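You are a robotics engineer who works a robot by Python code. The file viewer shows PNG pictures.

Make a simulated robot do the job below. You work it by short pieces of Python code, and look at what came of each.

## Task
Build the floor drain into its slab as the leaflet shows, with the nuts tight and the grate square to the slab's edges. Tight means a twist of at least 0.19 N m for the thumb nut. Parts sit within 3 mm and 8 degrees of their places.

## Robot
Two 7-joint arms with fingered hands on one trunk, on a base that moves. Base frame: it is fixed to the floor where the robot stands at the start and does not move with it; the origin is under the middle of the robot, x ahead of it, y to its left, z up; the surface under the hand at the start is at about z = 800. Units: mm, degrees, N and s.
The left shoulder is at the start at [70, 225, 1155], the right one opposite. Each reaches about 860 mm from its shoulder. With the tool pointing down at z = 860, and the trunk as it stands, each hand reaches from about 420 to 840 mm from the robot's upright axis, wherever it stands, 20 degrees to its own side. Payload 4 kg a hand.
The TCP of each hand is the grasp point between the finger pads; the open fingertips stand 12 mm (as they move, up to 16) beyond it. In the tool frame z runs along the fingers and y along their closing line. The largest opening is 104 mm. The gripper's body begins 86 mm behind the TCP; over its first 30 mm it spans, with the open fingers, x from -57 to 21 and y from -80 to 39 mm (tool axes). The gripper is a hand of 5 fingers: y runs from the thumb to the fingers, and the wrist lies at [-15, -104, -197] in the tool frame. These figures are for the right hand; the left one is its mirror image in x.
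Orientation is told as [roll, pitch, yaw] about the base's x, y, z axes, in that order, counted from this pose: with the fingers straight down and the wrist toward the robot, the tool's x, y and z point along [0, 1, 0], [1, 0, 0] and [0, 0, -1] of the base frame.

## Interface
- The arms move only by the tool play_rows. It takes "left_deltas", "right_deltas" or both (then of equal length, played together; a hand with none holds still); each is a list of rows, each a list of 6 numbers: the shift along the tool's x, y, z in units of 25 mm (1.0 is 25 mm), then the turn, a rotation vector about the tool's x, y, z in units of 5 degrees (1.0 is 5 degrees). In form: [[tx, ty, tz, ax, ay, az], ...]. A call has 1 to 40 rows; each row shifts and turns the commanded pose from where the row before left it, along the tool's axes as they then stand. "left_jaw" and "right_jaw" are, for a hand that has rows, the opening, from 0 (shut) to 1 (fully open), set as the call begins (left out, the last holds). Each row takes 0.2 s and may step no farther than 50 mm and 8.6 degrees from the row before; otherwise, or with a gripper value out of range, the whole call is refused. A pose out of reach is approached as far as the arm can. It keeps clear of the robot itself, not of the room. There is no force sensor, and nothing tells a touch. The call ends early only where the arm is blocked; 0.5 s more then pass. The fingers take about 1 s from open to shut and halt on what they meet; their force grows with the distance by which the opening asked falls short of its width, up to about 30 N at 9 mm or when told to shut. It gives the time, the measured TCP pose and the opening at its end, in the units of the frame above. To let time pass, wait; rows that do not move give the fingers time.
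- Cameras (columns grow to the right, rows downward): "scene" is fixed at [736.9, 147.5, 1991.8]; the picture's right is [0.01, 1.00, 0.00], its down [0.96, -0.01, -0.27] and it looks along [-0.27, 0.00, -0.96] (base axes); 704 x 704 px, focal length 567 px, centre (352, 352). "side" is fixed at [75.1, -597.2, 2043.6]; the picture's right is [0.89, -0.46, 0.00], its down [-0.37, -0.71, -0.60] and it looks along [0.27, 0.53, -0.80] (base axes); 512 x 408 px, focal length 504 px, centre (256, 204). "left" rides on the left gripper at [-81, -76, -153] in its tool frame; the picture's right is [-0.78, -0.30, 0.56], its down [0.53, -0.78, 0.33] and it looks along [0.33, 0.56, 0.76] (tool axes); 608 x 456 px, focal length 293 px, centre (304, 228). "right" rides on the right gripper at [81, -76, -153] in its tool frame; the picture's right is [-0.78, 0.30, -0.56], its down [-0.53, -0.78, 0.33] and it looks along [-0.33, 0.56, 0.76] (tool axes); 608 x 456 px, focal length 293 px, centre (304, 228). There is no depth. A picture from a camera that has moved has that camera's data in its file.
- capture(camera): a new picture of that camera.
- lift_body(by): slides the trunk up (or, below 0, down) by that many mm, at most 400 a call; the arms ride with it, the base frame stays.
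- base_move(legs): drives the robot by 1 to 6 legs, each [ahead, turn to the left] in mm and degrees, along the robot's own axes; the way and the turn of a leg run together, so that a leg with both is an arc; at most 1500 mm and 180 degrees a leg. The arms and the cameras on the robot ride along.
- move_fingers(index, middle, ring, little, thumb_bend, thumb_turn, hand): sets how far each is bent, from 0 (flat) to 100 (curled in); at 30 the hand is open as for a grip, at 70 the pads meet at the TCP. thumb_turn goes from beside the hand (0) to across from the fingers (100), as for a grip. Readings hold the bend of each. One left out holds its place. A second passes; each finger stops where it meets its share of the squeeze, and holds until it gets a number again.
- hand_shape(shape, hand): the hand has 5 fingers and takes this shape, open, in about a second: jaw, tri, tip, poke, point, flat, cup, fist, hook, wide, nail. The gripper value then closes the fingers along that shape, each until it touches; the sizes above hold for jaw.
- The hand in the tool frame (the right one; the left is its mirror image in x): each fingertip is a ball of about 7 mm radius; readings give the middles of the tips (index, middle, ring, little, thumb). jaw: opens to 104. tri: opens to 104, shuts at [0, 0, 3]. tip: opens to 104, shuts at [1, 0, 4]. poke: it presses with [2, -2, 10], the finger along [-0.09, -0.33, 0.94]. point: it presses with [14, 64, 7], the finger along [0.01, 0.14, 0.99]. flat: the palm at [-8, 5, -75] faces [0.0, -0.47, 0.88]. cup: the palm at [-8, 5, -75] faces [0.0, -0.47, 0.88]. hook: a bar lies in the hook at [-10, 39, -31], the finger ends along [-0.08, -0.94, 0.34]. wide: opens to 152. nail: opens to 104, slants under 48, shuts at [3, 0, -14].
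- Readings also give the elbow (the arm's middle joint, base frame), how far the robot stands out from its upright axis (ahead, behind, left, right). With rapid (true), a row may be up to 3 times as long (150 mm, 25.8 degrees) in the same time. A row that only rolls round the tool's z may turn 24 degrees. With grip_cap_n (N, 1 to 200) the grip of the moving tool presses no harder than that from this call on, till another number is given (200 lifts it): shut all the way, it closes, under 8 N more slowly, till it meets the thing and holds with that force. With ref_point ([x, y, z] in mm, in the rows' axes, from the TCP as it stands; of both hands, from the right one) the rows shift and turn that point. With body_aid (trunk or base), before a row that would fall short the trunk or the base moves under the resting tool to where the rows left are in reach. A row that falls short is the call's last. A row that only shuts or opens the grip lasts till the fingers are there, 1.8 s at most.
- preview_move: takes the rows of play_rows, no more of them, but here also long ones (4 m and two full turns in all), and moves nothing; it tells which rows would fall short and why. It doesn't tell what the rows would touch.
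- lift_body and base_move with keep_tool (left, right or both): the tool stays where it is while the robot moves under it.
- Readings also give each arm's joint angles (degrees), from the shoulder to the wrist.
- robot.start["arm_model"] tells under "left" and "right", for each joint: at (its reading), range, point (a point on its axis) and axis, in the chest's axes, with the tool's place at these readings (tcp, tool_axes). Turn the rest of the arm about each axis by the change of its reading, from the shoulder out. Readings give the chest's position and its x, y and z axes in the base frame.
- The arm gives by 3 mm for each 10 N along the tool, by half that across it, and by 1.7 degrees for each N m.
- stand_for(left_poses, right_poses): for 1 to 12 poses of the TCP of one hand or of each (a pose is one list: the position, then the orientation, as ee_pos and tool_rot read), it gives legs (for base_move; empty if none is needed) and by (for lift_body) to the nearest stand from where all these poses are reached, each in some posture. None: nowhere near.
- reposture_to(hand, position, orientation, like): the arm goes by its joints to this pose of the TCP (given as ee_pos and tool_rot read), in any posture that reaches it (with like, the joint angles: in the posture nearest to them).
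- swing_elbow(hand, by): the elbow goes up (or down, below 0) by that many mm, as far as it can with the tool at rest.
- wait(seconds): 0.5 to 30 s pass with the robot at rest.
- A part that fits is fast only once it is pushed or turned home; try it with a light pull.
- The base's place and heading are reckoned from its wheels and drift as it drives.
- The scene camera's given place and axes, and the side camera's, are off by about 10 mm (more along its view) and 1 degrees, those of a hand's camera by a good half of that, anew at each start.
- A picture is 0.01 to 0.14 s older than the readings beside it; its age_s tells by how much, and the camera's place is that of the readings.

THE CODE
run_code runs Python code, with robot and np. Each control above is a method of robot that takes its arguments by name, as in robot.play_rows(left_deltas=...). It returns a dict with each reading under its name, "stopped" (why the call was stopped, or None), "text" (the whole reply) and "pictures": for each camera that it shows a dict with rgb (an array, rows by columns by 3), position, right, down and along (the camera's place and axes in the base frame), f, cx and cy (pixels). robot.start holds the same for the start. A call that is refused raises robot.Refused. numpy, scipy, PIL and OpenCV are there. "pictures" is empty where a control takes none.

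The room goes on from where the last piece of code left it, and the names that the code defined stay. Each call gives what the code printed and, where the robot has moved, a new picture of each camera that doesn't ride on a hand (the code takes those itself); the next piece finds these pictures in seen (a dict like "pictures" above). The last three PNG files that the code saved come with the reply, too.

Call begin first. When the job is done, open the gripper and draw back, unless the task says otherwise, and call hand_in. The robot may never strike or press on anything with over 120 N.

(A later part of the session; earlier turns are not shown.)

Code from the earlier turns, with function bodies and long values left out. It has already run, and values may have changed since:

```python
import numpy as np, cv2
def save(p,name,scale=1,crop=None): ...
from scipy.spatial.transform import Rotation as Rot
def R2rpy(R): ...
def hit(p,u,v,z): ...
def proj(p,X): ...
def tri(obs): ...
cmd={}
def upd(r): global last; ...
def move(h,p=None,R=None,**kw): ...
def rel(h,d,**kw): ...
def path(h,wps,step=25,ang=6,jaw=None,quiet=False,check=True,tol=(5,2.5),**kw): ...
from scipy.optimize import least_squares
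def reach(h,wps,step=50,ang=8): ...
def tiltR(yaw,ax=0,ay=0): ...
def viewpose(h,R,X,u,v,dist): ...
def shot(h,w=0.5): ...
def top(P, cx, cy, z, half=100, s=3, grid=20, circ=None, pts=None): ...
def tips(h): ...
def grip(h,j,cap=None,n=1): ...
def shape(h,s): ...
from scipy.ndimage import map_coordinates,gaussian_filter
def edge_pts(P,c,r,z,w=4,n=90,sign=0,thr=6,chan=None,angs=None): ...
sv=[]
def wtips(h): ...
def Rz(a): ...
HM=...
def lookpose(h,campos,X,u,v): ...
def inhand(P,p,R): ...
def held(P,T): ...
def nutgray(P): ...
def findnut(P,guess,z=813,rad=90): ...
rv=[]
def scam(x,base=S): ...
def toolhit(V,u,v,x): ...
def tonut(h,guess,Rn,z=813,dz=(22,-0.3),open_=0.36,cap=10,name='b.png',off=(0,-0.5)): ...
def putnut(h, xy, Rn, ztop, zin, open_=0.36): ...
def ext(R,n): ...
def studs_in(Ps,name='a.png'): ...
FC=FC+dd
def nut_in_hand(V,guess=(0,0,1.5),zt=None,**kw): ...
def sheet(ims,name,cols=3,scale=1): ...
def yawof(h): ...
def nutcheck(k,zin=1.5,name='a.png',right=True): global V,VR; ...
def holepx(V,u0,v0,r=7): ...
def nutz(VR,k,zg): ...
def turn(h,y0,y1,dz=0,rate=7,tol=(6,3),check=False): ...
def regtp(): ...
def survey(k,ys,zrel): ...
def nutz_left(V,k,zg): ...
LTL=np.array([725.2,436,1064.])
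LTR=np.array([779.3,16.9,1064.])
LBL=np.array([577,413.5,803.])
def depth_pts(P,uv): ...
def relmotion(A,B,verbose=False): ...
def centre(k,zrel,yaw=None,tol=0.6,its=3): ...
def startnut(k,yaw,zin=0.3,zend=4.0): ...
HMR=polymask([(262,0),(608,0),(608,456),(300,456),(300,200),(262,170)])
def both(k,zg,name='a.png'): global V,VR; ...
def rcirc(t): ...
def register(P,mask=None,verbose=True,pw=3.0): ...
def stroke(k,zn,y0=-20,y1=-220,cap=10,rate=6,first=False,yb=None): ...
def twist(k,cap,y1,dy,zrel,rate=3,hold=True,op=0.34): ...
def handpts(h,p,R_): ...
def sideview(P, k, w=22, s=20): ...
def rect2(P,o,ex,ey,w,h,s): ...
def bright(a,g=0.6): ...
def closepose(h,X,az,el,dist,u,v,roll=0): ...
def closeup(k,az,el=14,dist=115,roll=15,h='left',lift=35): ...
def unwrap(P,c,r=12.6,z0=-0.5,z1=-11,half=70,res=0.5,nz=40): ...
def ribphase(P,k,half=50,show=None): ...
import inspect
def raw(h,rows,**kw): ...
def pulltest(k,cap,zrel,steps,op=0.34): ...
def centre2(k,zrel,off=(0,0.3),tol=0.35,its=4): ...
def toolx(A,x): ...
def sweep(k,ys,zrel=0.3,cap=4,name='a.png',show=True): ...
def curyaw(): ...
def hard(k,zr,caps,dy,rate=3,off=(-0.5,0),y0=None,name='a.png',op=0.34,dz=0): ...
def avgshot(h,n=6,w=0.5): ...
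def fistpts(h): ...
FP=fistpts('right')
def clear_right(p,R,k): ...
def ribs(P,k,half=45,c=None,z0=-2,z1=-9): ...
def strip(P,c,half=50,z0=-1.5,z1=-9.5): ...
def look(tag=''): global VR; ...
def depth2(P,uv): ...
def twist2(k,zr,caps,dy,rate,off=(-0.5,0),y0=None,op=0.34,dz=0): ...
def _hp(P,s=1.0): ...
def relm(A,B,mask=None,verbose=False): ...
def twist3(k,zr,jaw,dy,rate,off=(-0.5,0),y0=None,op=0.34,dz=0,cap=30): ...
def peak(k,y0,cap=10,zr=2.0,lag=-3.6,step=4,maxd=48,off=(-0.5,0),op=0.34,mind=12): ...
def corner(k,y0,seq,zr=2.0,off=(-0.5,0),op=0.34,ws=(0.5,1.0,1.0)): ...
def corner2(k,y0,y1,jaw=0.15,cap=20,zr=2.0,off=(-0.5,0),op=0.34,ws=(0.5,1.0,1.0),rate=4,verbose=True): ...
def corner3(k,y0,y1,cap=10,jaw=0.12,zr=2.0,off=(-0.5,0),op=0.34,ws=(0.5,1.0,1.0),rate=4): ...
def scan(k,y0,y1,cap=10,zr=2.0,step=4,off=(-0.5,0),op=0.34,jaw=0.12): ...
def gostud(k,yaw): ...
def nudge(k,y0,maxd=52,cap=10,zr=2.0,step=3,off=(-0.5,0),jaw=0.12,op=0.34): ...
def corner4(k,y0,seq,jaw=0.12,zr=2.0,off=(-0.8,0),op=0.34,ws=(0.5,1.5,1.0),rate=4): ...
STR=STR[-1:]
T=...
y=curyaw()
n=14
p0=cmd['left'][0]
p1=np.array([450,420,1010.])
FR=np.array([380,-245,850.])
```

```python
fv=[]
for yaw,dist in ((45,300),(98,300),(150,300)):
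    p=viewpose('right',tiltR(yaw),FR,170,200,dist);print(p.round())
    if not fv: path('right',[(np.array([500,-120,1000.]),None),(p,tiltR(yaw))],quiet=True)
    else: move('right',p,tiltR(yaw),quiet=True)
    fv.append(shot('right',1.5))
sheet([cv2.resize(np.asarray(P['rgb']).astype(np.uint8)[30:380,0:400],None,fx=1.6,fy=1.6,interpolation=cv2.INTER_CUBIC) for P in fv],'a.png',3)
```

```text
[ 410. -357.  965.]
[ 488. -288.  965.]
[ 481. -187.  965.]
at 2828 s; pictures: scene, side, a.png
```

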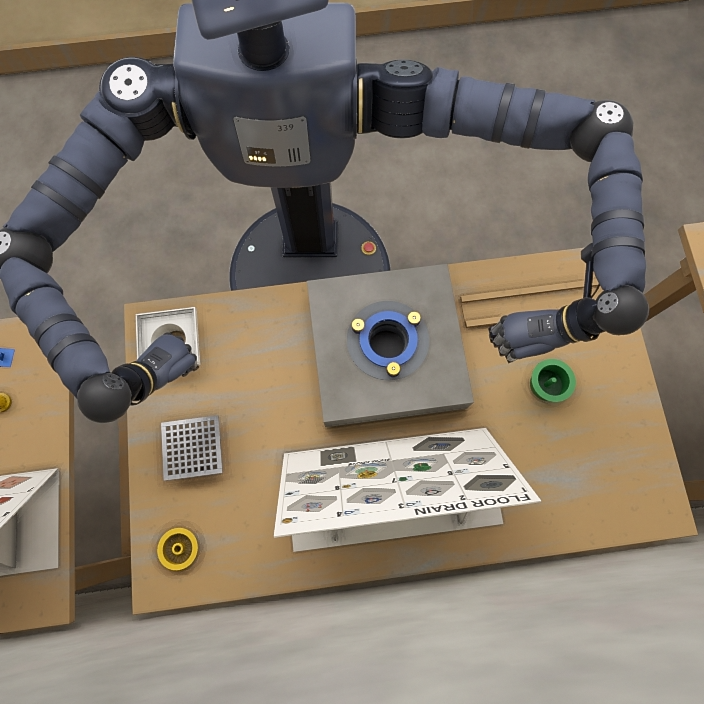

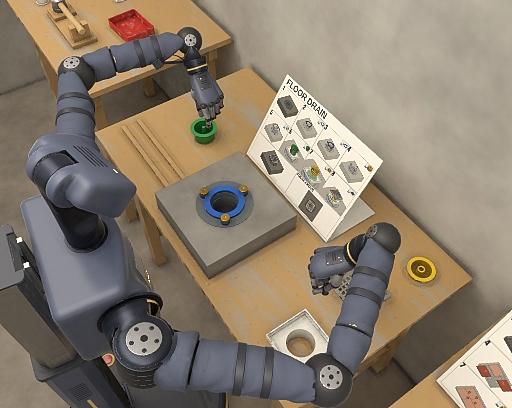

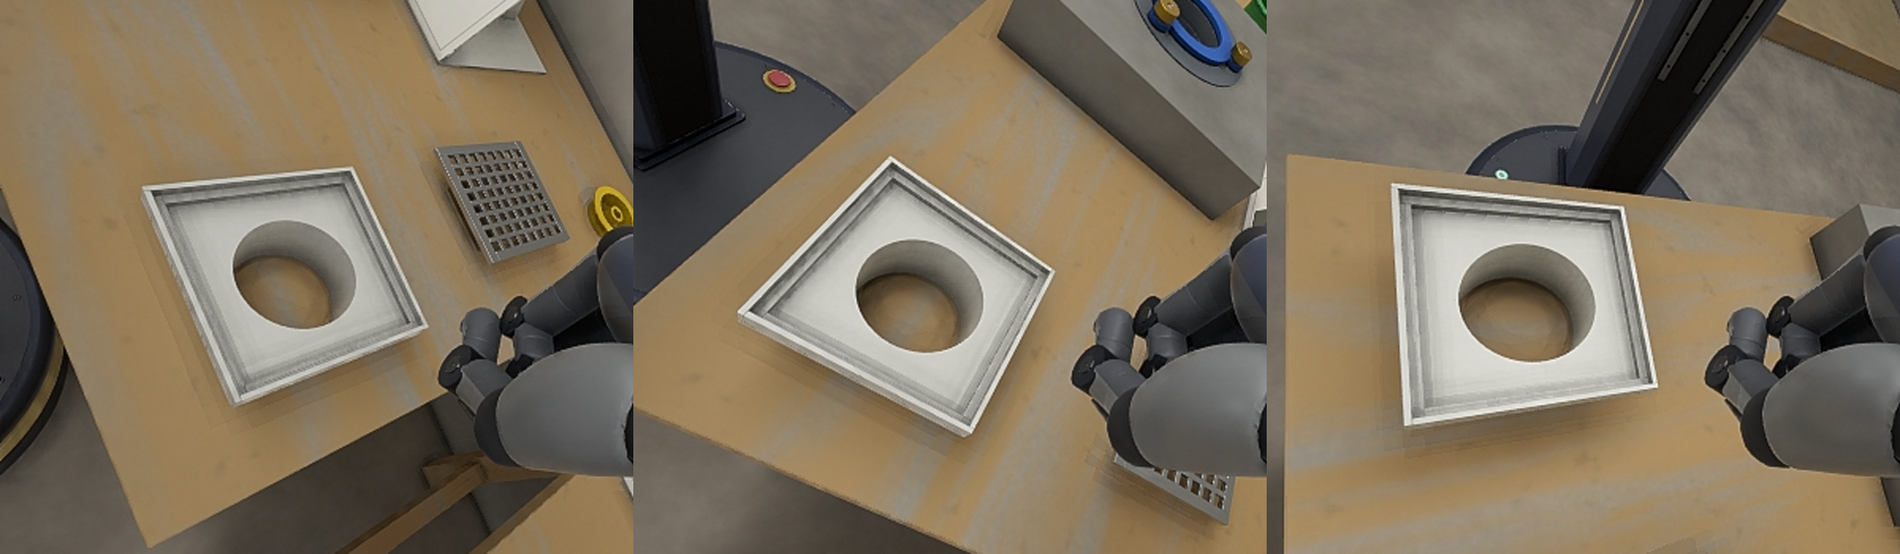

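```python
cs=[[(90.3,148.1),(223.6,135.5),(269.7,235.9),(149.1,285.8)],[(163,128.5),(266.6,200.6),(212.9,302.9),(67,227.7)],[(79,145.6),(226.8,160.1),(246.4,274.5),(87.8,298.5)]]
H=[[hit(P,u,v,850) for u,v in c] for P,c in zip(fv,cs)]
C=[]
for X in H[0]:
    obs=[(P,*c[int(np.argmin([np.linalg.norm(Y-X) for Y in h]))]) for P,c,h in zip(fv,cs,H)]
    Y,res=tri(obs);C.append(Y);print(Y,np.round(res,1).tolist())
C=np.array(C);print(C.mean(0),[round(float(np.linalg.norm(C[i]-C[i-1])),1) for i in range(4)],[round(float(np.degrees(np.arctan2(*(C[i]-C[i-1])[1::-1]))%90),1) for i in range(4)])
def sqpts(a,z=0,n=24,m=0.9):
    P=[];N=[];T=[]
    for k in range(4):
        u=np.array([np.cos(k*np.pi/2),np.sin(k*np.pi/2),0]);t=np.array([-u[1],u[0],0])
        for s in np.linspace(-m,m,n): P.append(a*u+a*s*t+[0,0,z]);N.append(u);T.append(t)
    return np.array(P),np.array(N),np.array(T)
def edges(P,g,X,Nw,Tw,w,sign,thr,mask=None):
    m=proj(P,X);tt=proj(P,X+Tw)-m;n=np.stack([tt[:,1],-tt[:,0]],1);n/=np.linalg.norm(n,axis=1)[:,None]
    n*=np.sign(np.einsum('ij,ij->i',n,proj(P,X+Nw)-m))[:,None]
    ss=np.arange(-w,w+.01,.25);Z=m[:,None]+ss[None,:,None]*n[:,None]
    ok=(Z.min((1,2))>1)&(Z[...,0].max(1)<g.shape[1]-1)&(Z[...,1].max(1)<g.shape[0]-1)
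    if mask is not None:
        mi=np.clip(m.astype(int),0,[g.shape[1]-1,g.shape[0]-1]);ok&=~mask[mi[:,1],mi[:,0]]
    pr=map_coordinates(g,[Z[...,1]-.5,Z[...,0]-.5],order=1,mode='nearest')
    d=np.gradient(gaussian_filter(pr,(0,1.5)),.25,axis=1);d=np.abs(d) if sign==0 else d*sign
    j=d.argmax(1);ok&=(d.max(1)>thr)&(j>0)&(j<len(ss)-1)
    return ok,m+ss[j][:,None]*n,n
def fit_sq(Ps,p,R,a,chan=(0,0,1),sign=-1,ws=(4,2,1.5),thr=8,masks=None,flat=True,fita=False,fixz=False,verbose=True,circ=None):
    p=np.array(p,float);G=[np.asarray(P['rgb']).astype(float)@np.array(chan,float)/np.abs(chan).sum() for P in Ps]
    for w in ws:
        Q,N,T=sqpts(a);D=[]
        for i,(P,g) in enumerate(zip(Ps,G)):
            ok,e,n=edges(P,g,p+Q@R.T,N@R.T,T@R.T,w,sign,thr,masks[i] if masks else None);D.append((P,Q[ok],e[ok],n[ok]))
        def res(x):
            Rn=Rot.from_rotvec(np.radians(x[3:6])).as_matrix()@R;o=[]
            for k,(P,Q_,e,n) in enumerate(D):
                sh=x[7+3*k:10+3*k] if len(D)>1 else 0
                o.append(np.einsum('ij,ij->i',proj(P,p+x[:3]+sh+(Q_*(a+x[6])/a)@Rn.T)-e,n))
            return np.concatenate(o+[x[7:]*1.0,x[3:5]*1e3*flat,[x[2]*1e3*fixz,x[6]*1e3*(not fita)]])
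        s=least_squares(res,np.zeros(7+3*len(D)),loss='soft_l1',f_scale=0.4)
        p=p+s.x[:3];R=Rot.from_rotvec(np.radians(s.x[3:6])).as_matrix()@R;a+=s.x[6]
    if verbose: print('sq',p,Rot.from_matrix(R).as_euler('xyz',degrees=True),'a %.2f'%a,'n',[len(d[1]) for d in D],'med',round(float(np.median(np.abs(s.fun))),2))
    return p,R,a
y0=np.mean([np.degrees(np.arctan2(*(C[i]-C[i-1])[1::-1]))%90 for i in range(4)])
pF,RF,aF=fit_sq(fv,C.mean(0),Rz(y0),np.mean([np.linalg.norm(C[i]-C[i-1]) for i in range(4)])/2,fita=True)
sheet([top(P,pF[0],pF[1],pF[2],75,4) for P in fv],'a.png',3)
```

```text
[ 327.34 -192.2   863.2 ] [[-0.3, -1.4], [-0.4, -0.5], [-1.1, 0.6]]
[ 449.78 -177.92  864.91] [[-0.0, 0.0], [0.0, 0.5], [0.4, -0.4]]
[ 465.47 -298.59  862.05] [[0.1, 0.5], [0.3, -0.3], [0.4, -0.1]]
[ 343.52 -315.57  862.05] [[0.2, -1.2], [-1.6, -0.7], [-1.0, 0.8]]
[ 396.53 -246.07  863.05] [124.4, 123.3, 121.7, 123.1] [7.5, 6.7, 7.4, 7.9]
sq [ 396.66 -245.89  862.55] [0.   0.   7.51] a 62.11 n [96, 96, 96] med 0.09
at 2828 s; pictures: a.png
```

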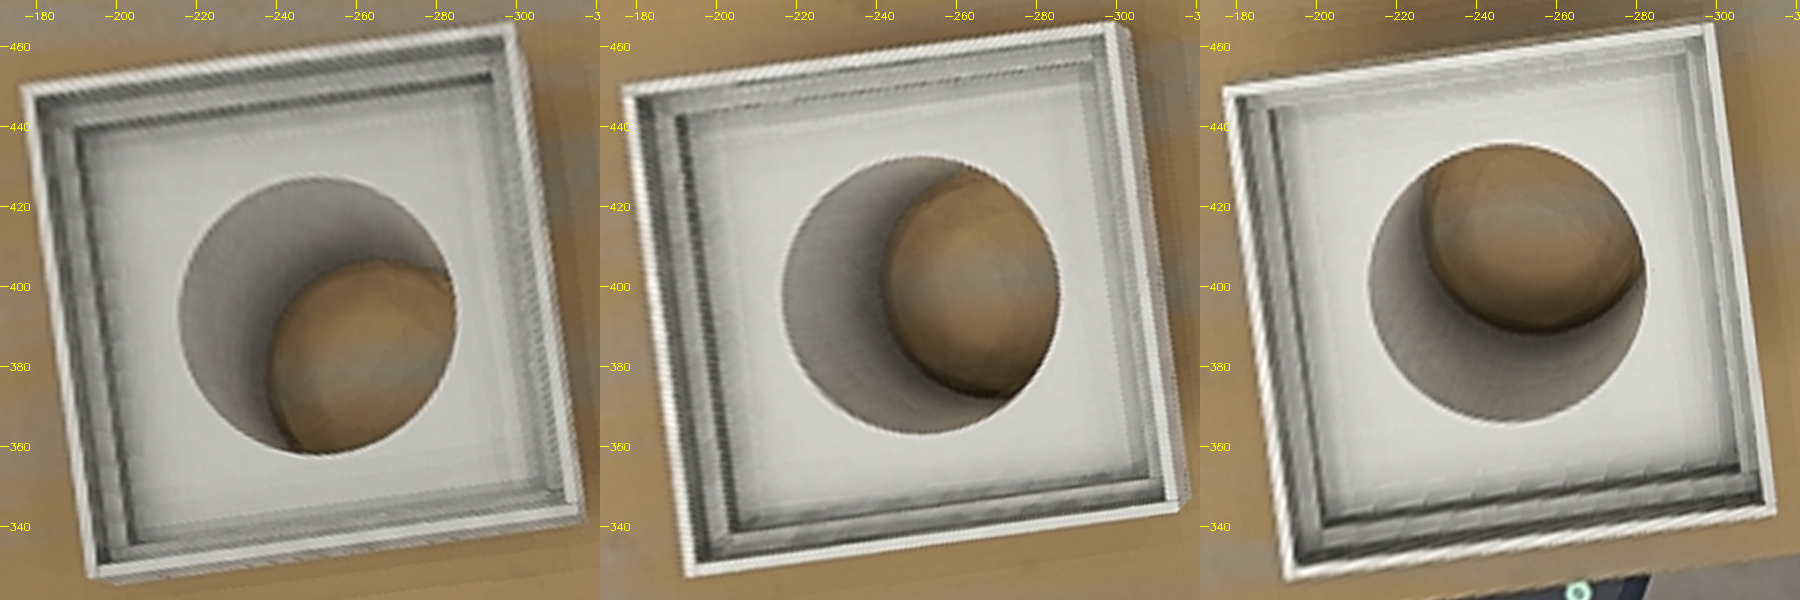

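```python
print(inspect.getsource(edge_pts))
def fit_circ(Ps,p,r,chan=(1,1,1),sign=1,ws=(6,3,2),thr=4,masks=None,fitr=True,fixz=False,verbose=True,arc=None,pw=1.0):
    p=np.array(p,float);G=[np.asarray(P['rgb']).astype(float)@np.array(chan,float)/np.abs(chan).sum() for P in Ps]
    a=np.radians(np.arange(0,360,4));U=np.stack([np.cos(a),np.sin(a),0*a],1);T=np.cross([0,0,1],U)
    for w in ws:
        D=[]
        for i,(P,g) in enumerate(zip(Ps,G)):
            ok,e,n=edges(P,g,p+r*U,U,T,w,sign,thr,masks[i] if masks else None)
            if arc is not None:
                d=(P['position']-p)[:2];d/=np.linalg.norm(d);c=U[:,:2]@d;ok&=(c>=arc[0])&(c<=arc[1])
            D.append((P,U[ok],e[ok],n[ok]))
        def res(x):
            o=[np.einsum('ij,ij->i',proj(P,p+x[:3]+(x[4+3*k:7+3*k] if len(D)>1 else 0)+(r+x[3])*U_)-e,n) for k,(P,U_,e,n) in enumerate(D)]
            return np.concatenate(o+[x[4:]*pw,[x[2]*1e3*fixz,x[3]*1e3*(not fitr)]])
        s=least_squares(res,np.zeros(4+3*len(D)),loss='soft_l1',f_scale=0.3);p=p+s.x[:3];r+=s.x[3]
    if verbose: print('circle',p,'r %.2f'%r,'n',[len(d[1]) for d in D],'med',round(float(np.median(np.abs(s.fun))),2))
    return p,r
pH,rH=fit_circ(fv,pF+[0,0,-12],36)
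fit_circ(fv,[pF[0],pF[1],800],36,chan=(-1,0,1),arc=(-1,-0.3),fitr=True,thr=1.5)
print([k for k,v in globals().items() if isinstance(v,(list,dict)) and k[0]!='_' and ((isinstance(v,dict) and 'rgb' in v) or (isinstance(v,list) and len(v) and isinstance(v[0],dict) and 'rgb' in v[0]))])
```

```text
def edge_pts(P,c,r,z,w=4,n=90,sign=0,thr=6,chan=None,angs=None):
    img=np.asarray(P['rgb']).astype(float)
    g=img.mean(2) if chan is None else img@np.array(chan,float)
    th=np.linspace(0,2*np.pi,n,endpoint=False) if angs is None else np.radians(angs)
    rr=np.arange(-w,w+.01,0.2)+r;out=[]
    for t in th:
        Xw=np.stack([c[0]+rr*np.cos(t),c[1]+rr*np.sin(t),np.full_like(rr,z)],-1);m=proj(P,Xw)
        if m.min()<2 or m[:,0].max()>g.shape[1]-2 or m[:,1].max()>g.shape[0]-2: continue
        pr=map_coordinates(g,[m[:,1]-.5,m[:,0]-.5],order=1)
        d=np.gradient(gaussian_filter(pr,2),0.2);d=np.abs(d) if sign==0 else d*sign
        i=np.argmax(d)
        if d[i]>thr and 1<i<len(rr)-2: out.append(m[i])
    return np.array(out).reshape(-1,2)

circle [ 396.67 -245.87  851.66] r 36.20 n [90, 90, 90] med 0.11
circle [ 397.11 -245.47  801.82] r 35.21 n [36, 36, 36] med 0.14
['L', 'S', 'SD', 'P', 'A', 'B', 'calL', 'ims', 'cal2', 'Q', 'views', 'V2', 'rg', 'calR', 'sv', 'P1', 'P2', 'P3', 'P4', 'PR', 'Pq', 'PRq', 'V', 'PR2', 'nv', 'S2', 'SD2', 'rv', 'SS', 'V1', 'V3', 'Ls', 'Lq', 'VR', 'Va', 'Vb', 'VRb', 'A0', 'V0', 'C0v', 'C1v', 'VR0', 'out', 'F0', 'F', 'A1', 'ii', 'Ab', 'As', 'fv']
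at 2828 s; pictures: none, as the robot has not moved
```

```python
p,R=lookpose('right',[480,20,1060],[690,200,930],200,150);print(p,R2rpy(R),reach('right',[(p,R)])[0])
for nm in ('Ls','Lq','L'):
    v=globals()[nm];v=v if isinstance(v,list) else [v]
    for P in v: print(nm,P.get('h'),P['position'].round(),P['along'].round(2))
sheet([np.asarray(P['rgb']).astype(np.uint8) for P in sv+rv],'a.png',3)
```

```text
[636.21  35.3  954.6 ] [  3.82 -27.38  32.33] True
Ls left [ 365.  281. 1133.] [ 0.57 -0.31 -0.76]
Ls left [ 465.  270. 1131.] [-0.1  -0.63 -0.77]
Ls left [ 481.  191. 1134.] [-0.6  -0.23 -0.77]
Lq left [ 364.  282. 1134.] [ 0.57 -0.31 -0.76]
Lq left [ 465.  270. 1132.] [-0.1  -0.63 -0.77]
Lq left [ 482.  191. 1134.] [-0.6  -0.23 -0.77]
L None [ 446.  160. 1287.] [ 0.55  0.33 -0.76]
at 2828 s; pictures: scene, side, a.png
```

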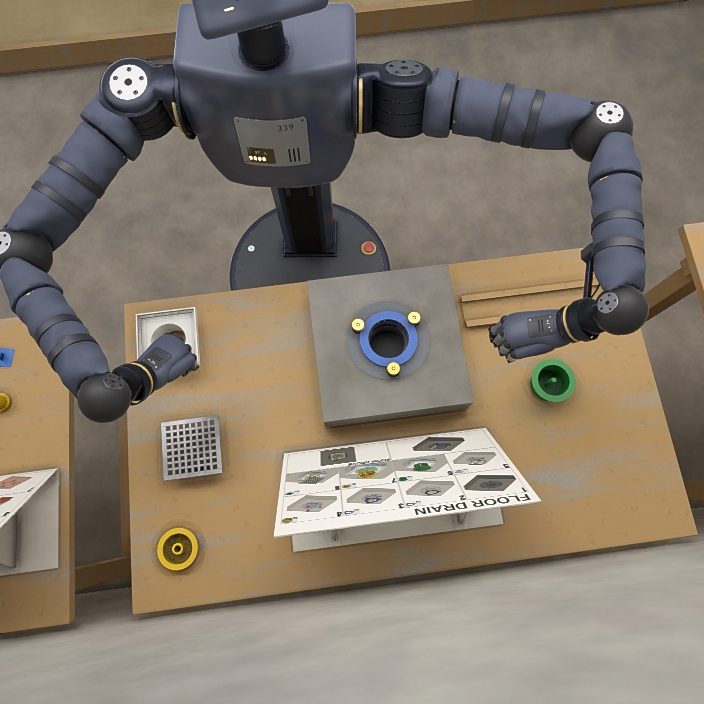

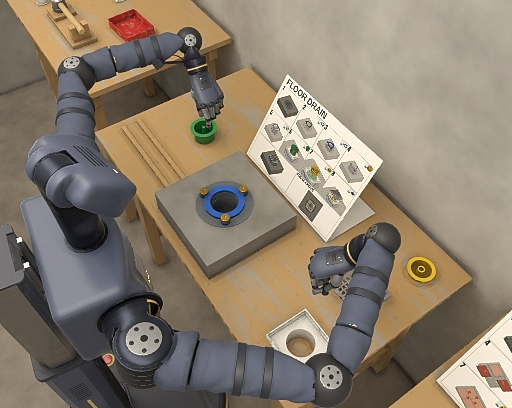

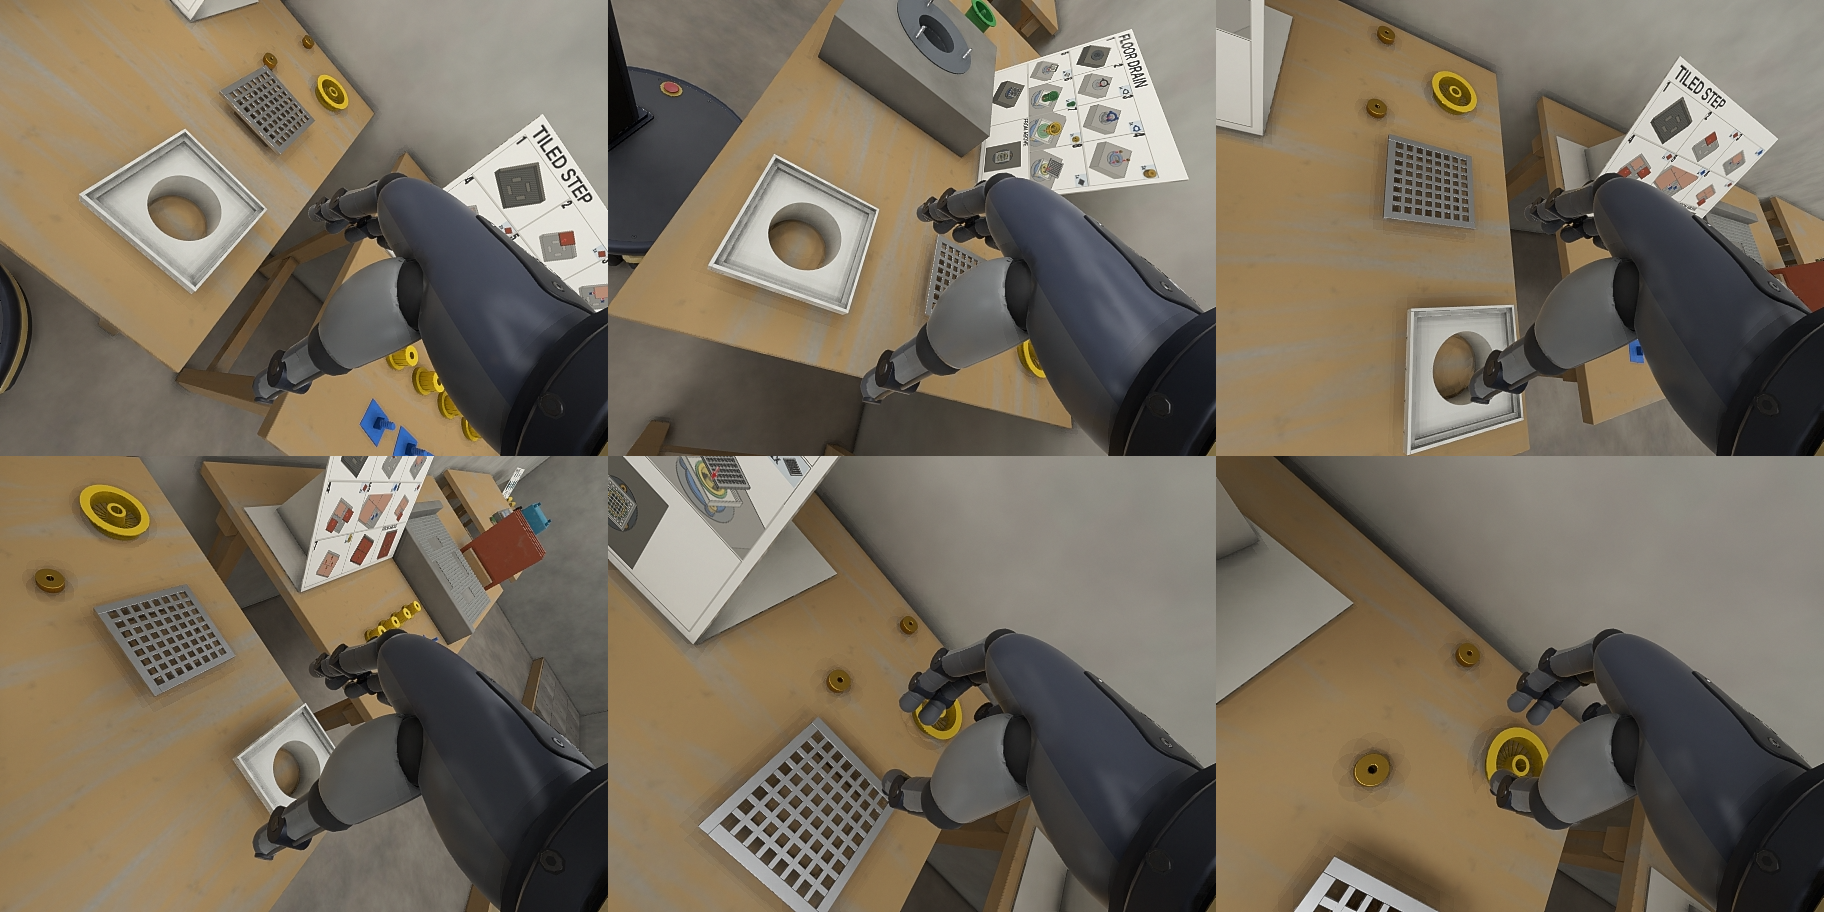

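```python
shape('left','fist')
e1=LTR-LTL;e2=LBL-LTL;nL=np.cross(e1,e2);nL/=np.linalg.norm(nL);nL*=-np.sign(nL[0]);FPL=fistpts('left')
def leafgap(h,p,R): return (((p+(FPL if h=='left' else FP)@R.T)-LTL)@nL).min()
lv=[]
for a,b in ((0.27,0.58),(0.68,0.62)):
    X=LTL+a*e1+b*e2
    p,R=lookpose('left',X+nL*240+[0,0,20],X,440,150);print(p.round(),R2rpy(R).round(),leafgap('left',p,R),reach('left',[(p,R)])[0])
    if leafgap('left',p,R)>40 and p[2]>930:
        move('left',p,R,quiet=True);lv.append(avgshot('left',4,1.0))
w=np.linalg.norm(e1);hh=np.linalg.norm(e2)
if len(lv)==2: 
    save(rect2(lv[0],LTL+0.38*e2,e1/w,e2/hh,w*0.55,hh*0.62,5),'a.png');save(rect2(lv[1],LTL+0.38*e2+0.45*e1,e1/w,e2/hh,w*0.55,hh*0.62,5),'b.png')
```

```text
[539. 394. 929.] [ -6. -21.  23.] 77.91185795420202 True
[555. 221. 918.] [ -6. -21.  23.] 77.91185795420199 True
at 2829 s; pictures: scene, side
```

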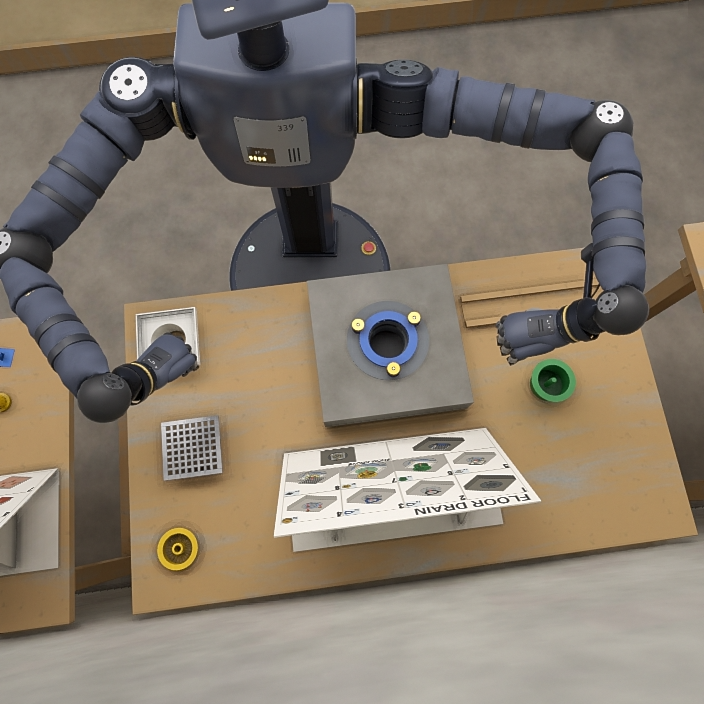

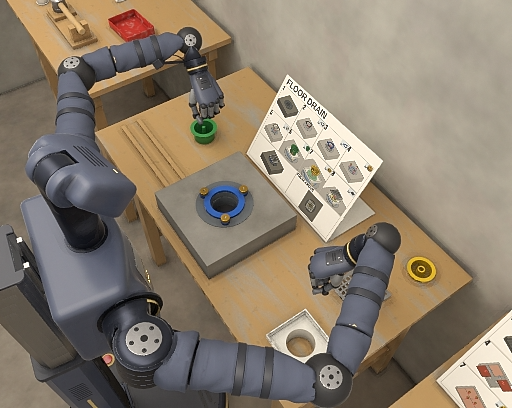

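```python
lv=[]
for a,b in ((0.27,0.55),(0.70,0.55)):
    X=LTL+a*e1+b*e2
    p,R=lookpose('left',X+nL*230+[0,0,10],X,460,230);ok=reach('left',[(p,R)])[0];print(p.round(),R2rpy(R).round(),leafgap('left',p,R),ok)
    if ok and leafgap('left',p,R)>40 and p[2]>940:
        move('left',p,R,quiet=True);lv.append(avgshot('left',4,1.0))
if len(lv)==2: 
    save(rect2(lv[0],LTL+0.38*e2,e1/w,e2/hh,w*0.55,hh*0.62,5),'a.png');save(rect2(lv[1],LTL+0.38*e2+0.45*e1,e1/w,e2/hh,w*0.55,hh*0.62,5),'b.png')
```

```text
[587. 396. 959.] [ -8. -37.  21.] 64.43111147601748 True
[611. 216. 959.] [ -8. -37.  21.] 64.4311114760175 True
at 2837 s; pictures: scene, side, a.png, b.png
```

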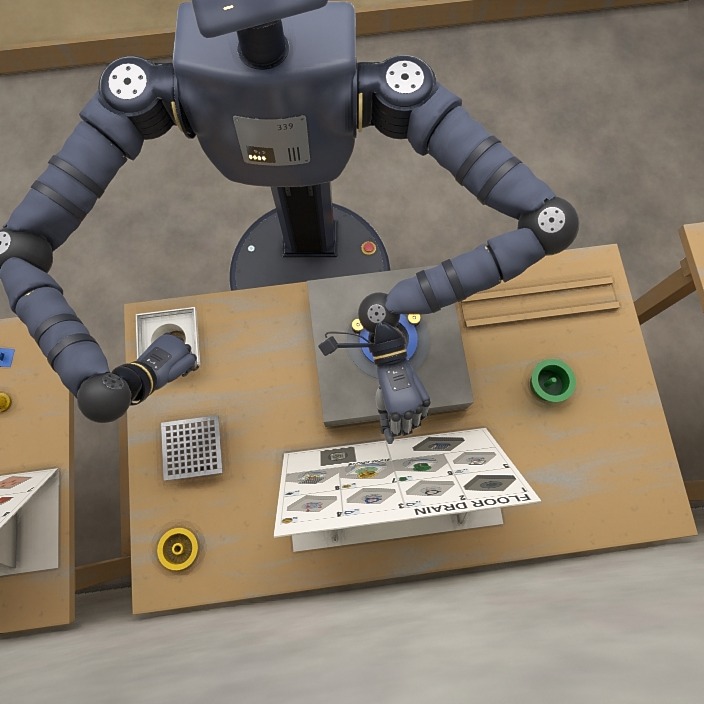

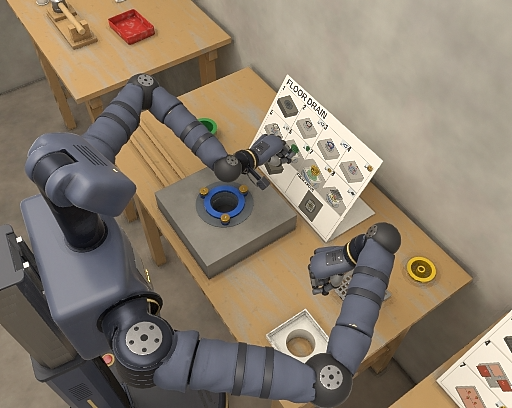

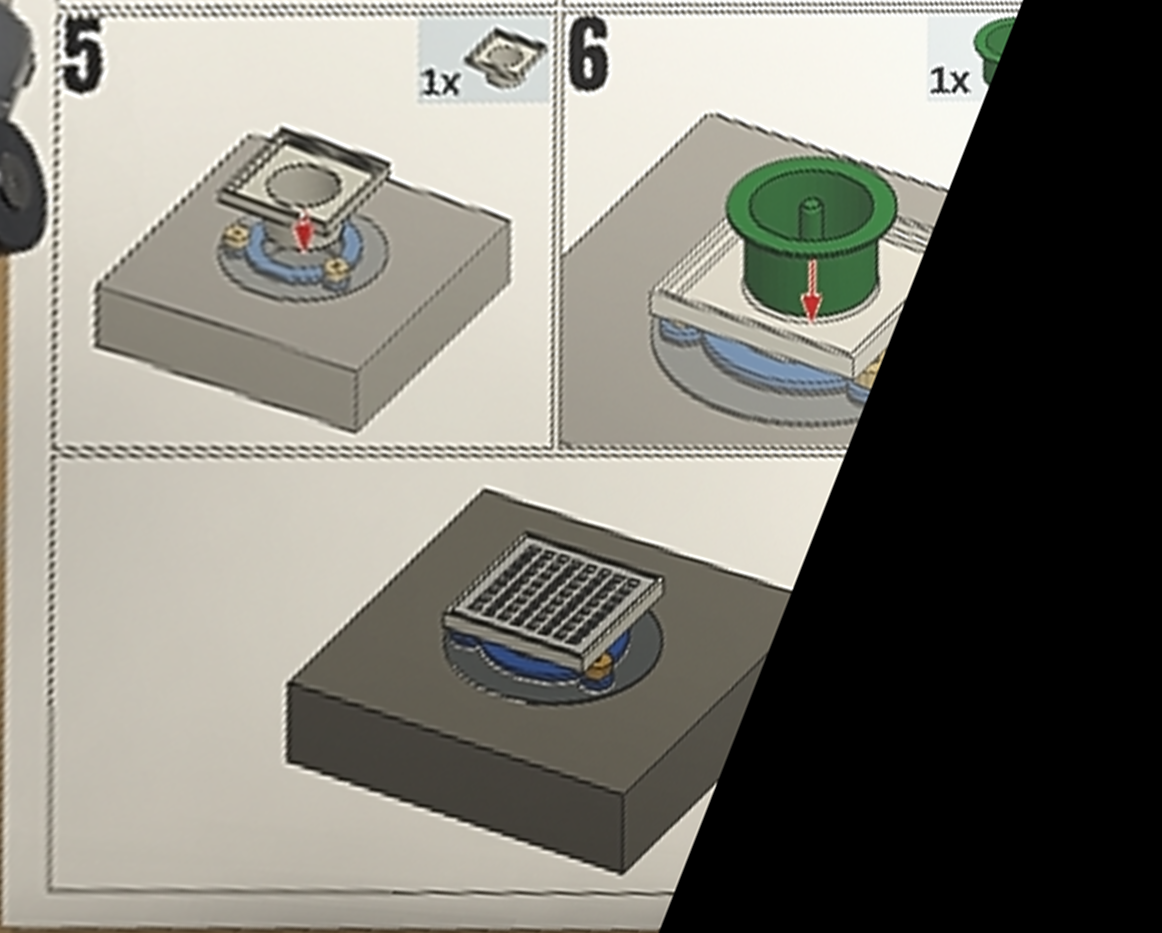

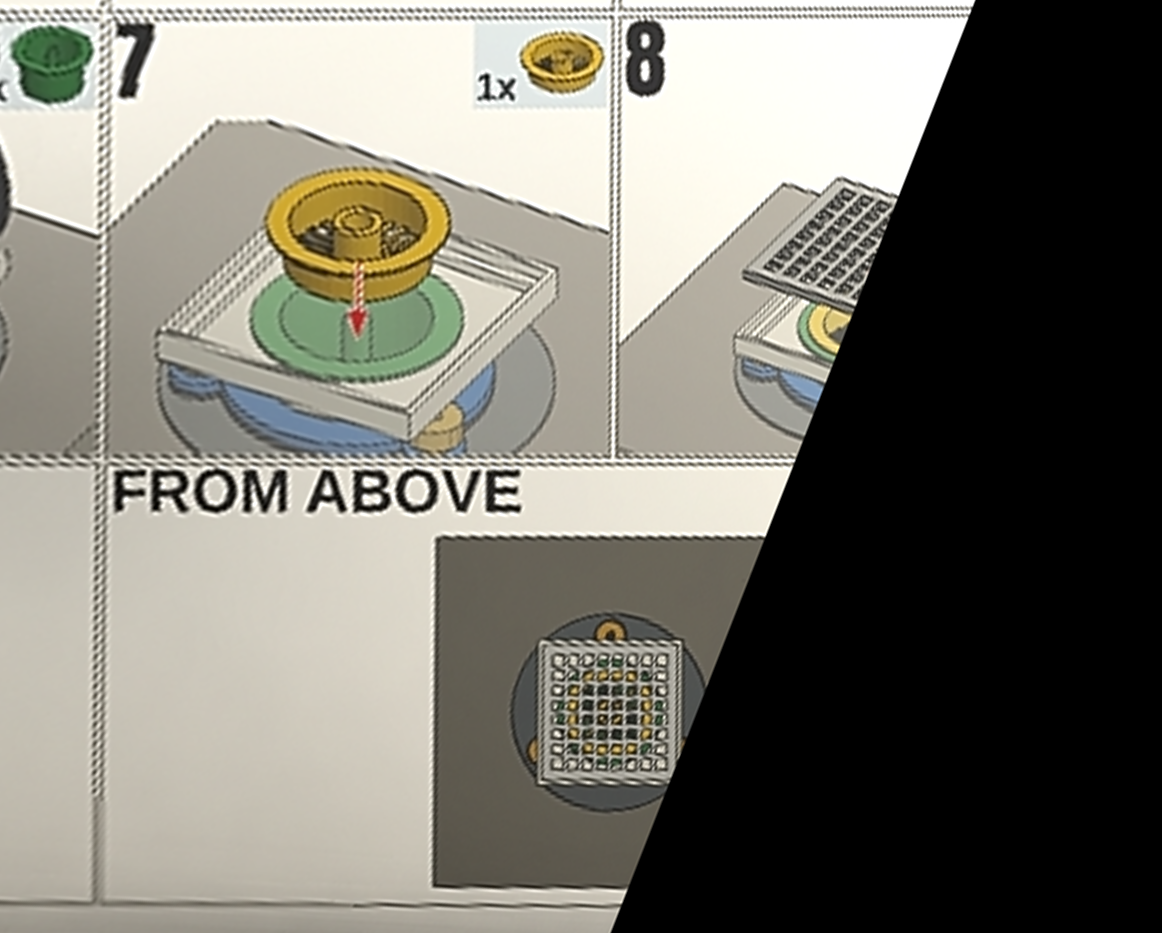

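```python
pL,RL=lookpose('left',[370,540,1020],[405,209,890],440,200);print(pL,R2rpy(RL))
W=pL+FPL@RL.T;print('gap to axis',np.hypot(*(W-FC)[:,:2].T).min(),'lowest',W[:,2].min())
path('left',[(np.array([540,380,1000.]),None),(pL+[0,0,40],RL),(pL,None)],quiet=True)
VL=register(shot('left',1.0),HM)
RG=tiltR(97.6)
move('right',pF+[0,0,90],RG)
shape('right','wide');grip('right',1.0,n=2);tips('right')
tgt=np.array([FC[0],FC[1],905.])
print(reach('right',[(pF+[0,0,-7],None),(pF+[0,0,120],None),(tgt+[0,0,80],None),(tgt,None)]))
V=shot('right',1.0);pF2,RF2,_=fit_sq([V],pF,RF,aF,masks=[HMR],fixz=True)
sheet([np.asarray(VL['rgb']).astype(np.uint8),np.asarray(V['rgb']).astype(np.uint8)],'a.png',2)
```

```text
[476.95 401.72 947.99] [ -7.94 -41.33 -72.03]
gap to axis 173.30860154171785 lowest 916.5536440792968
reg [-0.36  0.98  0.18] 128 0.27
right t=2846.3 pos [ 393.3 -244.5  955.3] rot [-0.1, 0.0, 97.6] err [-3.36  1.39  2.75] [ 0.01 -0.1  -0.  ] w 0.0 stop None
wide w 152.1 bend [14.0, 16.0, 13.0, 0.0, 0.0, 100.0]
[[6.1, 82.4, -14.3], [-10.2, 82.9, -12.6], [-28.3, 83.5, -17.8], [-46.2, 77.9, -37.7], [-0.6, -83.8, -14.6]]
(True, 'every row is in reach\nright fingertips at the last pose, as now bent (base frame): [[387.0, 291.0, 920.0], [404.0, 293.0, 920.0], [421.0, 295.0, 924.0], [439.0, 293.0, 945.0], [415.0, 126.0, 921.0]]')
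sq [ 396.98 -246.51  862.55] [0.   0.   7.42] a 62.11 n [73] med 0.26
at 2849 s; pictures: scene, side, a.png
```

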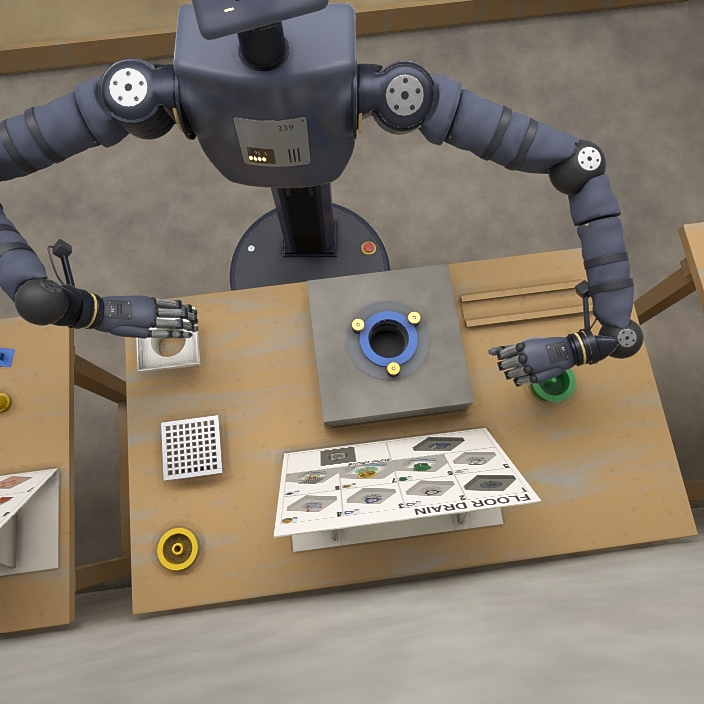

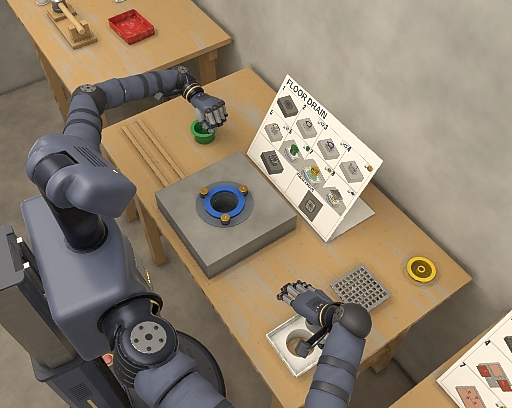

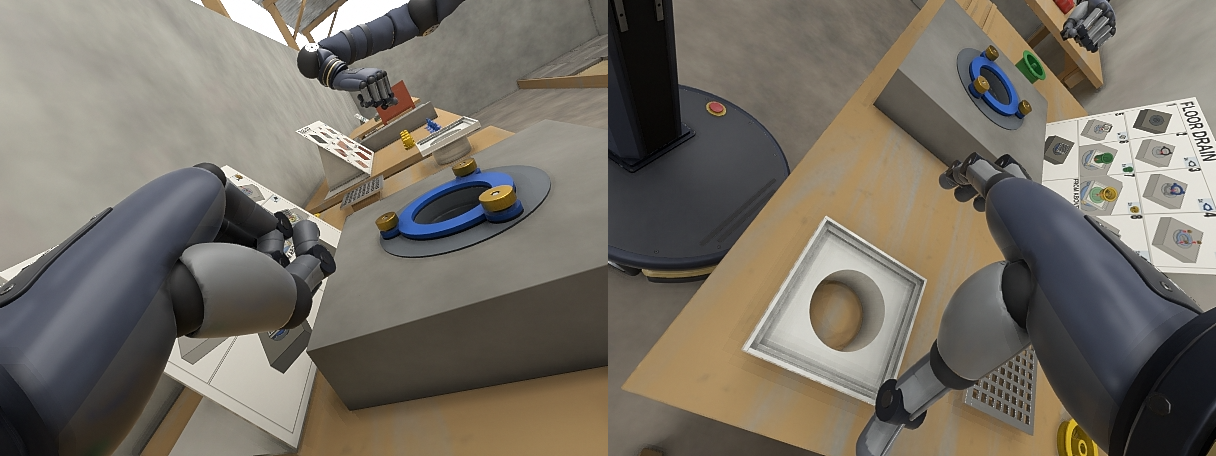

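```python
for j in (0.92,0.86,0.81,0.77,0.93):
    grip('right',j,cap=10,n=2);upd(robot.wait(seconds=0.5));print(j);tips('right')
```

```text
0.92
wide w 139.7 bend [19.0, 20.0, 17.0, 6.0, 0.0, 100.0]
[[5.9, 76.9, -9.5], [-11.3, 76.7, -7.7], [-27.6, 77.3, -12.2], [-45.7, 73.8, -32.6], [0.0, -77.2, -9.7]]
0.86
wide w 130.8 bend [23.0, 22.0, 21.0, 13.0, 0.0, 100.0]
[[5.7, 71.9, -6.2], [-11.1, 72.6, -4.4], [-26.6, 72.8, -7.2], [-44.0, 68.7, -28.5], [0.6, -73.0, -6.1]]
0.81
wide w 123.5 bend [25.0, 25.0, 24.0, 20.0, 0.0, 99.0]
[[7.2, 67.8, -2.7], [-11.4, 68.4, -2.0], [-26.6, 68.7, -5.0], [-43.8, 64.6, -24.3], [-0.4, -68.7, -4.8]]
0.77
wide w 117.3 bend [28.0, 26.0, 26.0, 22.0, 12.0, 97.0]
[[5.9, 65.4, -0.8], [-11.1, 65.7, 0.0], [-26.9, 66.2, -2.8], [-43.3, 62.7, -22.3], [-0.1, -66.1, -2.0]]
0.93
wide w 140.9 bend [19.0, 19.0, 17.0, 5.0, 0.0, 100.0]
[[6.2, 77.3, -10.1], [-10.8, 78.5, -8.1], [-26.9, 77.9, -12.5], [-43.9, 74.1, -32.9], [-0.3, -79.1, -10.0]]
at 2858 s; pictures: scene, side
```

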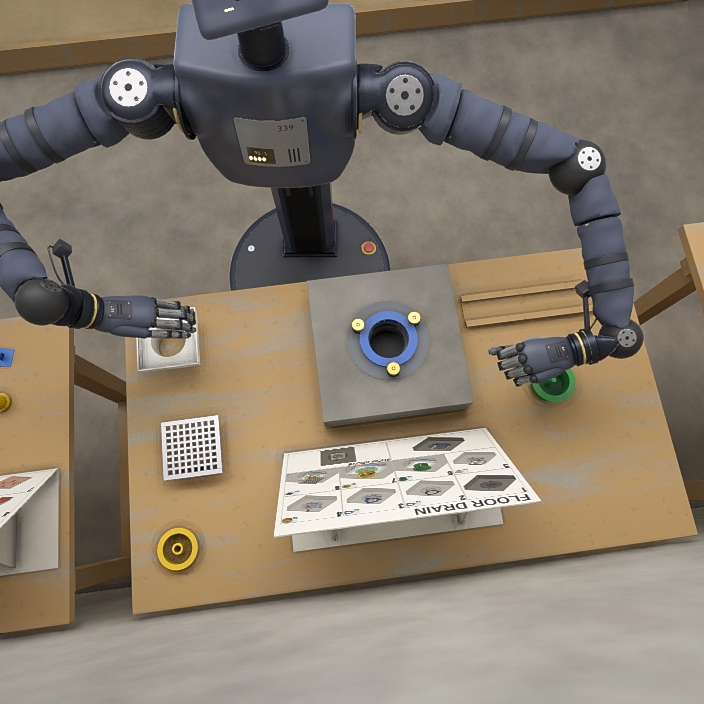

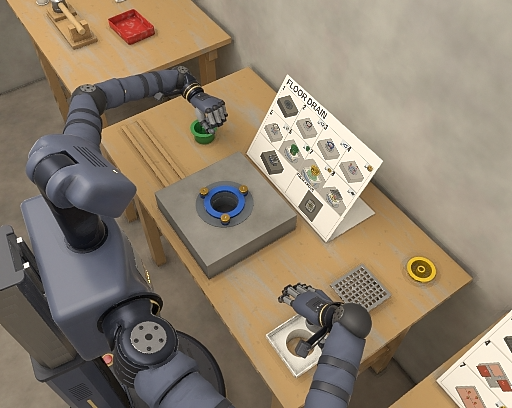

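```python
def handmask(h):
    # paint the hand from its joints' rough hull, as now bent
    base=(HM if h=='left' else HMR).astype(np.uint8).copy();return base>0
def greymask(P):
    a=np.asarray(P['rgb']).astype(int);m=((a.max(2)<150)&(a[...,0]-a[...,2]<18)).astype(np.uint8)
    m=cv2.morphologyEx(m,cv2.MORPH_OPEN,np.ones((7,7),np.uint8));return cv2.dilate(m,np.ones((9,9),np.uint8))>0
def toframe(dz,off=(-4,0)):
    V=shot('right',1.0);p,R,_=fit_sq([V],pF2,RF2,aF,masks=[greymask(V)],fixz=True)
    d=p+[0,0,dz]-V['tR']@[off[0],off[1],0]-V['tp'];return V,p,R,d
V,p,R,d=toframe(25);rel('right',d,step=15,quiet=True)
V,p,R,d=toframe(-8);rel('right',[d[0],d[1],0],quiet=True);rel('right',[0,0,d[2]],step=6,quiet=True)
V,p,R,d=toframe(-8);print(d,inhand(V,p,R)[0],R2rpy(V['tR']))
if np.linalg.norm(d)>1: rel('right',d,step=3,quiet=True);V,p,R,d=toframe(-8);print(d)
save(cv2.resize(np.asarray(V['rgb']).astype(np.uint8),None,fx=2,fy=2,interpolation=cv2.INTER_CUBIC),'a.png')
```

```text
sq [ 397.05 -246.54  862.55] [0.   0.   7.41] a 62.11 n [65] med 0.23
sq [ 397.29 -246.64  862.55] [0.   0.   7.36] a 62.11 n [45] med 0.07
sq [ 397.55 -247.49  862.55] [0.   0.   7.38] a 62.11 n [47] med 0.04
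[-0.18 -0.54 -0.71] [-3.76 -0.49 -7.29] [-0.08 -0.12 97.59]
at 2864 s; pictures: scene, side, a.png
```

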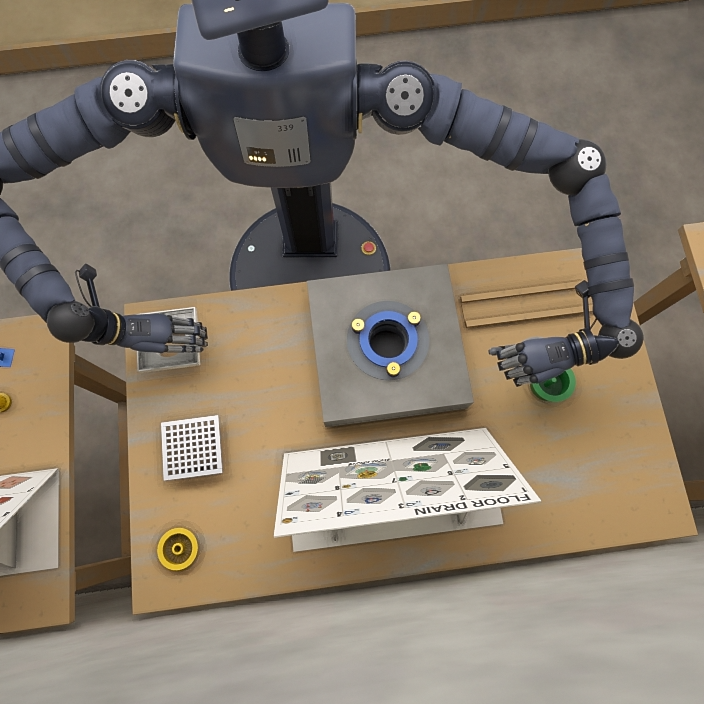

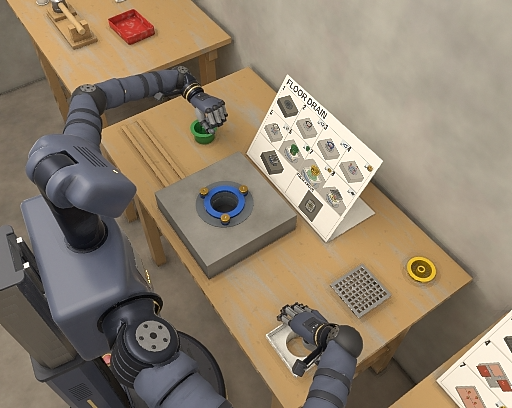

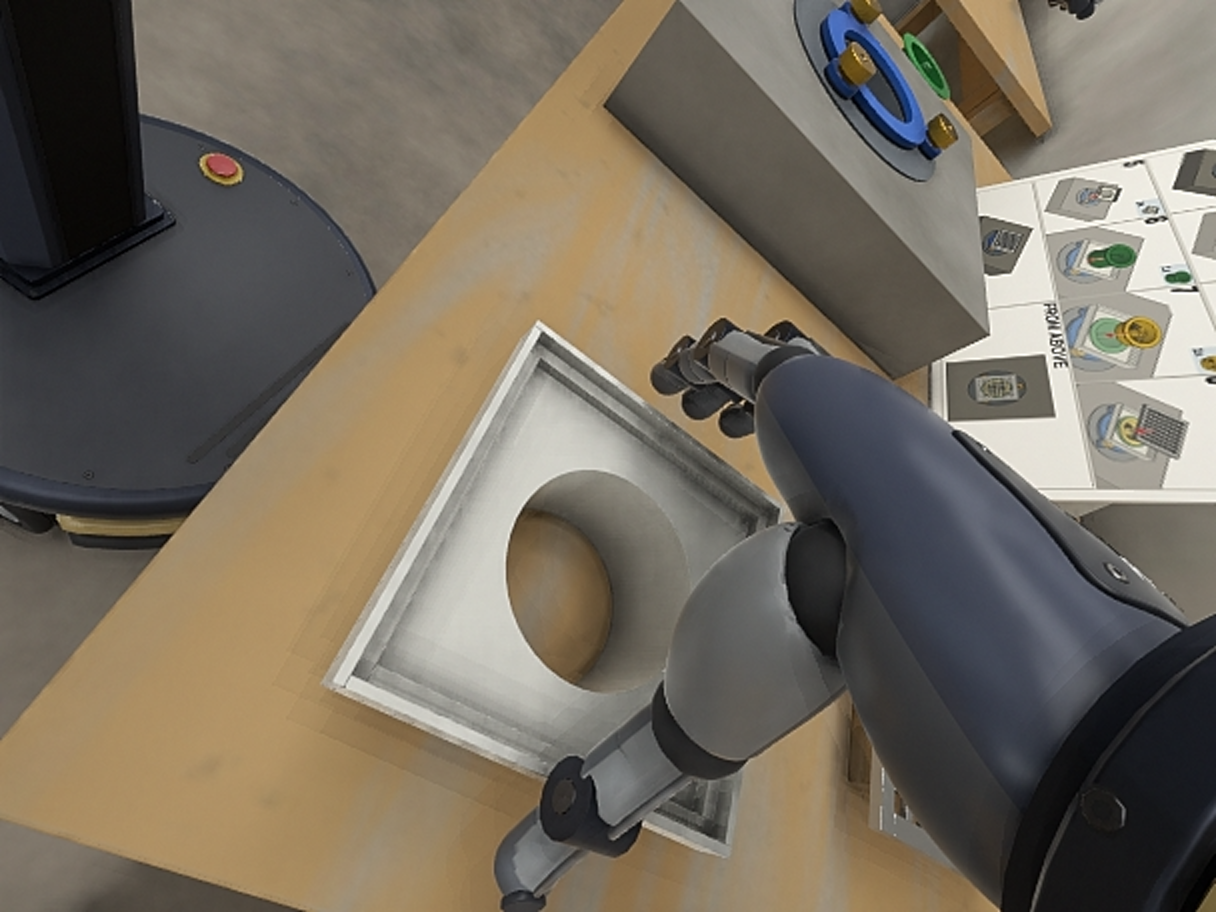

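```python
grip('right',0.86,cap=10,n=1);grip('right',0.70,cap=10,n=2);V1=shot('right',1.0);tips('right')
p1,R1,_=fit_sq([V1],p,R,aF,masks=[greymask(V1)],flat=False);T1=inhand(V1,p1,R1);print(T1[0])
rel('right',[0,0,12],step=4,quiet=True);V2=shot('right',1.5);tips('right')
p2,R2,_=fit_sq([V2],*held(V2,T1),aF,masks=[greymask(V2)],flat=False);T2=inhand(V2,p2,R2);print(T2[0])
sheet([cv2.resize(np.asarray(Q['rgb']).astype(np.uint8)[130:456,130:440],None,fx=2.5,fy=2.5,interpolation=cv2.INTER_CUBIC) for Q in (V1,V2)],'a.png',2)
```

```text
wide w 122.8 bend [26.0, 25.0, 25.0, 24.0, 2.0, 98.0]
[[6.0, 68.2, -2.7], [-10.4, 68.6, -2.3], [-27.4, 67.2, -3.7], [-42.8, 62.0, -22.5], [0.3, -67.5, -2.7]]
sq [ 373.01 -228.75  630.51] [21.62 75.28 29.1 ] a 62.11 n [49] med 0.03
[ 18.4   20.47 224.81]
wide w 124.2 bend [26.0, 25.0, 25.0, 24.0, 3.0, 98.0]
[[6.0, 68.4, -2.0], [-10.4, 68.6, -2.3], [-27.4, 67.2, -3.7], [-42.8, 62.0, -22.5], [1.2, -68.5, -3.0]]
sq [ 357.31 -239.    730.6 ] [26.21 77.59 33.65] a 62.11 n [81] med 0.07
[ 34.69  12.69 136.2 ]
at 2870 s; pictures: scene, side, a.png
```

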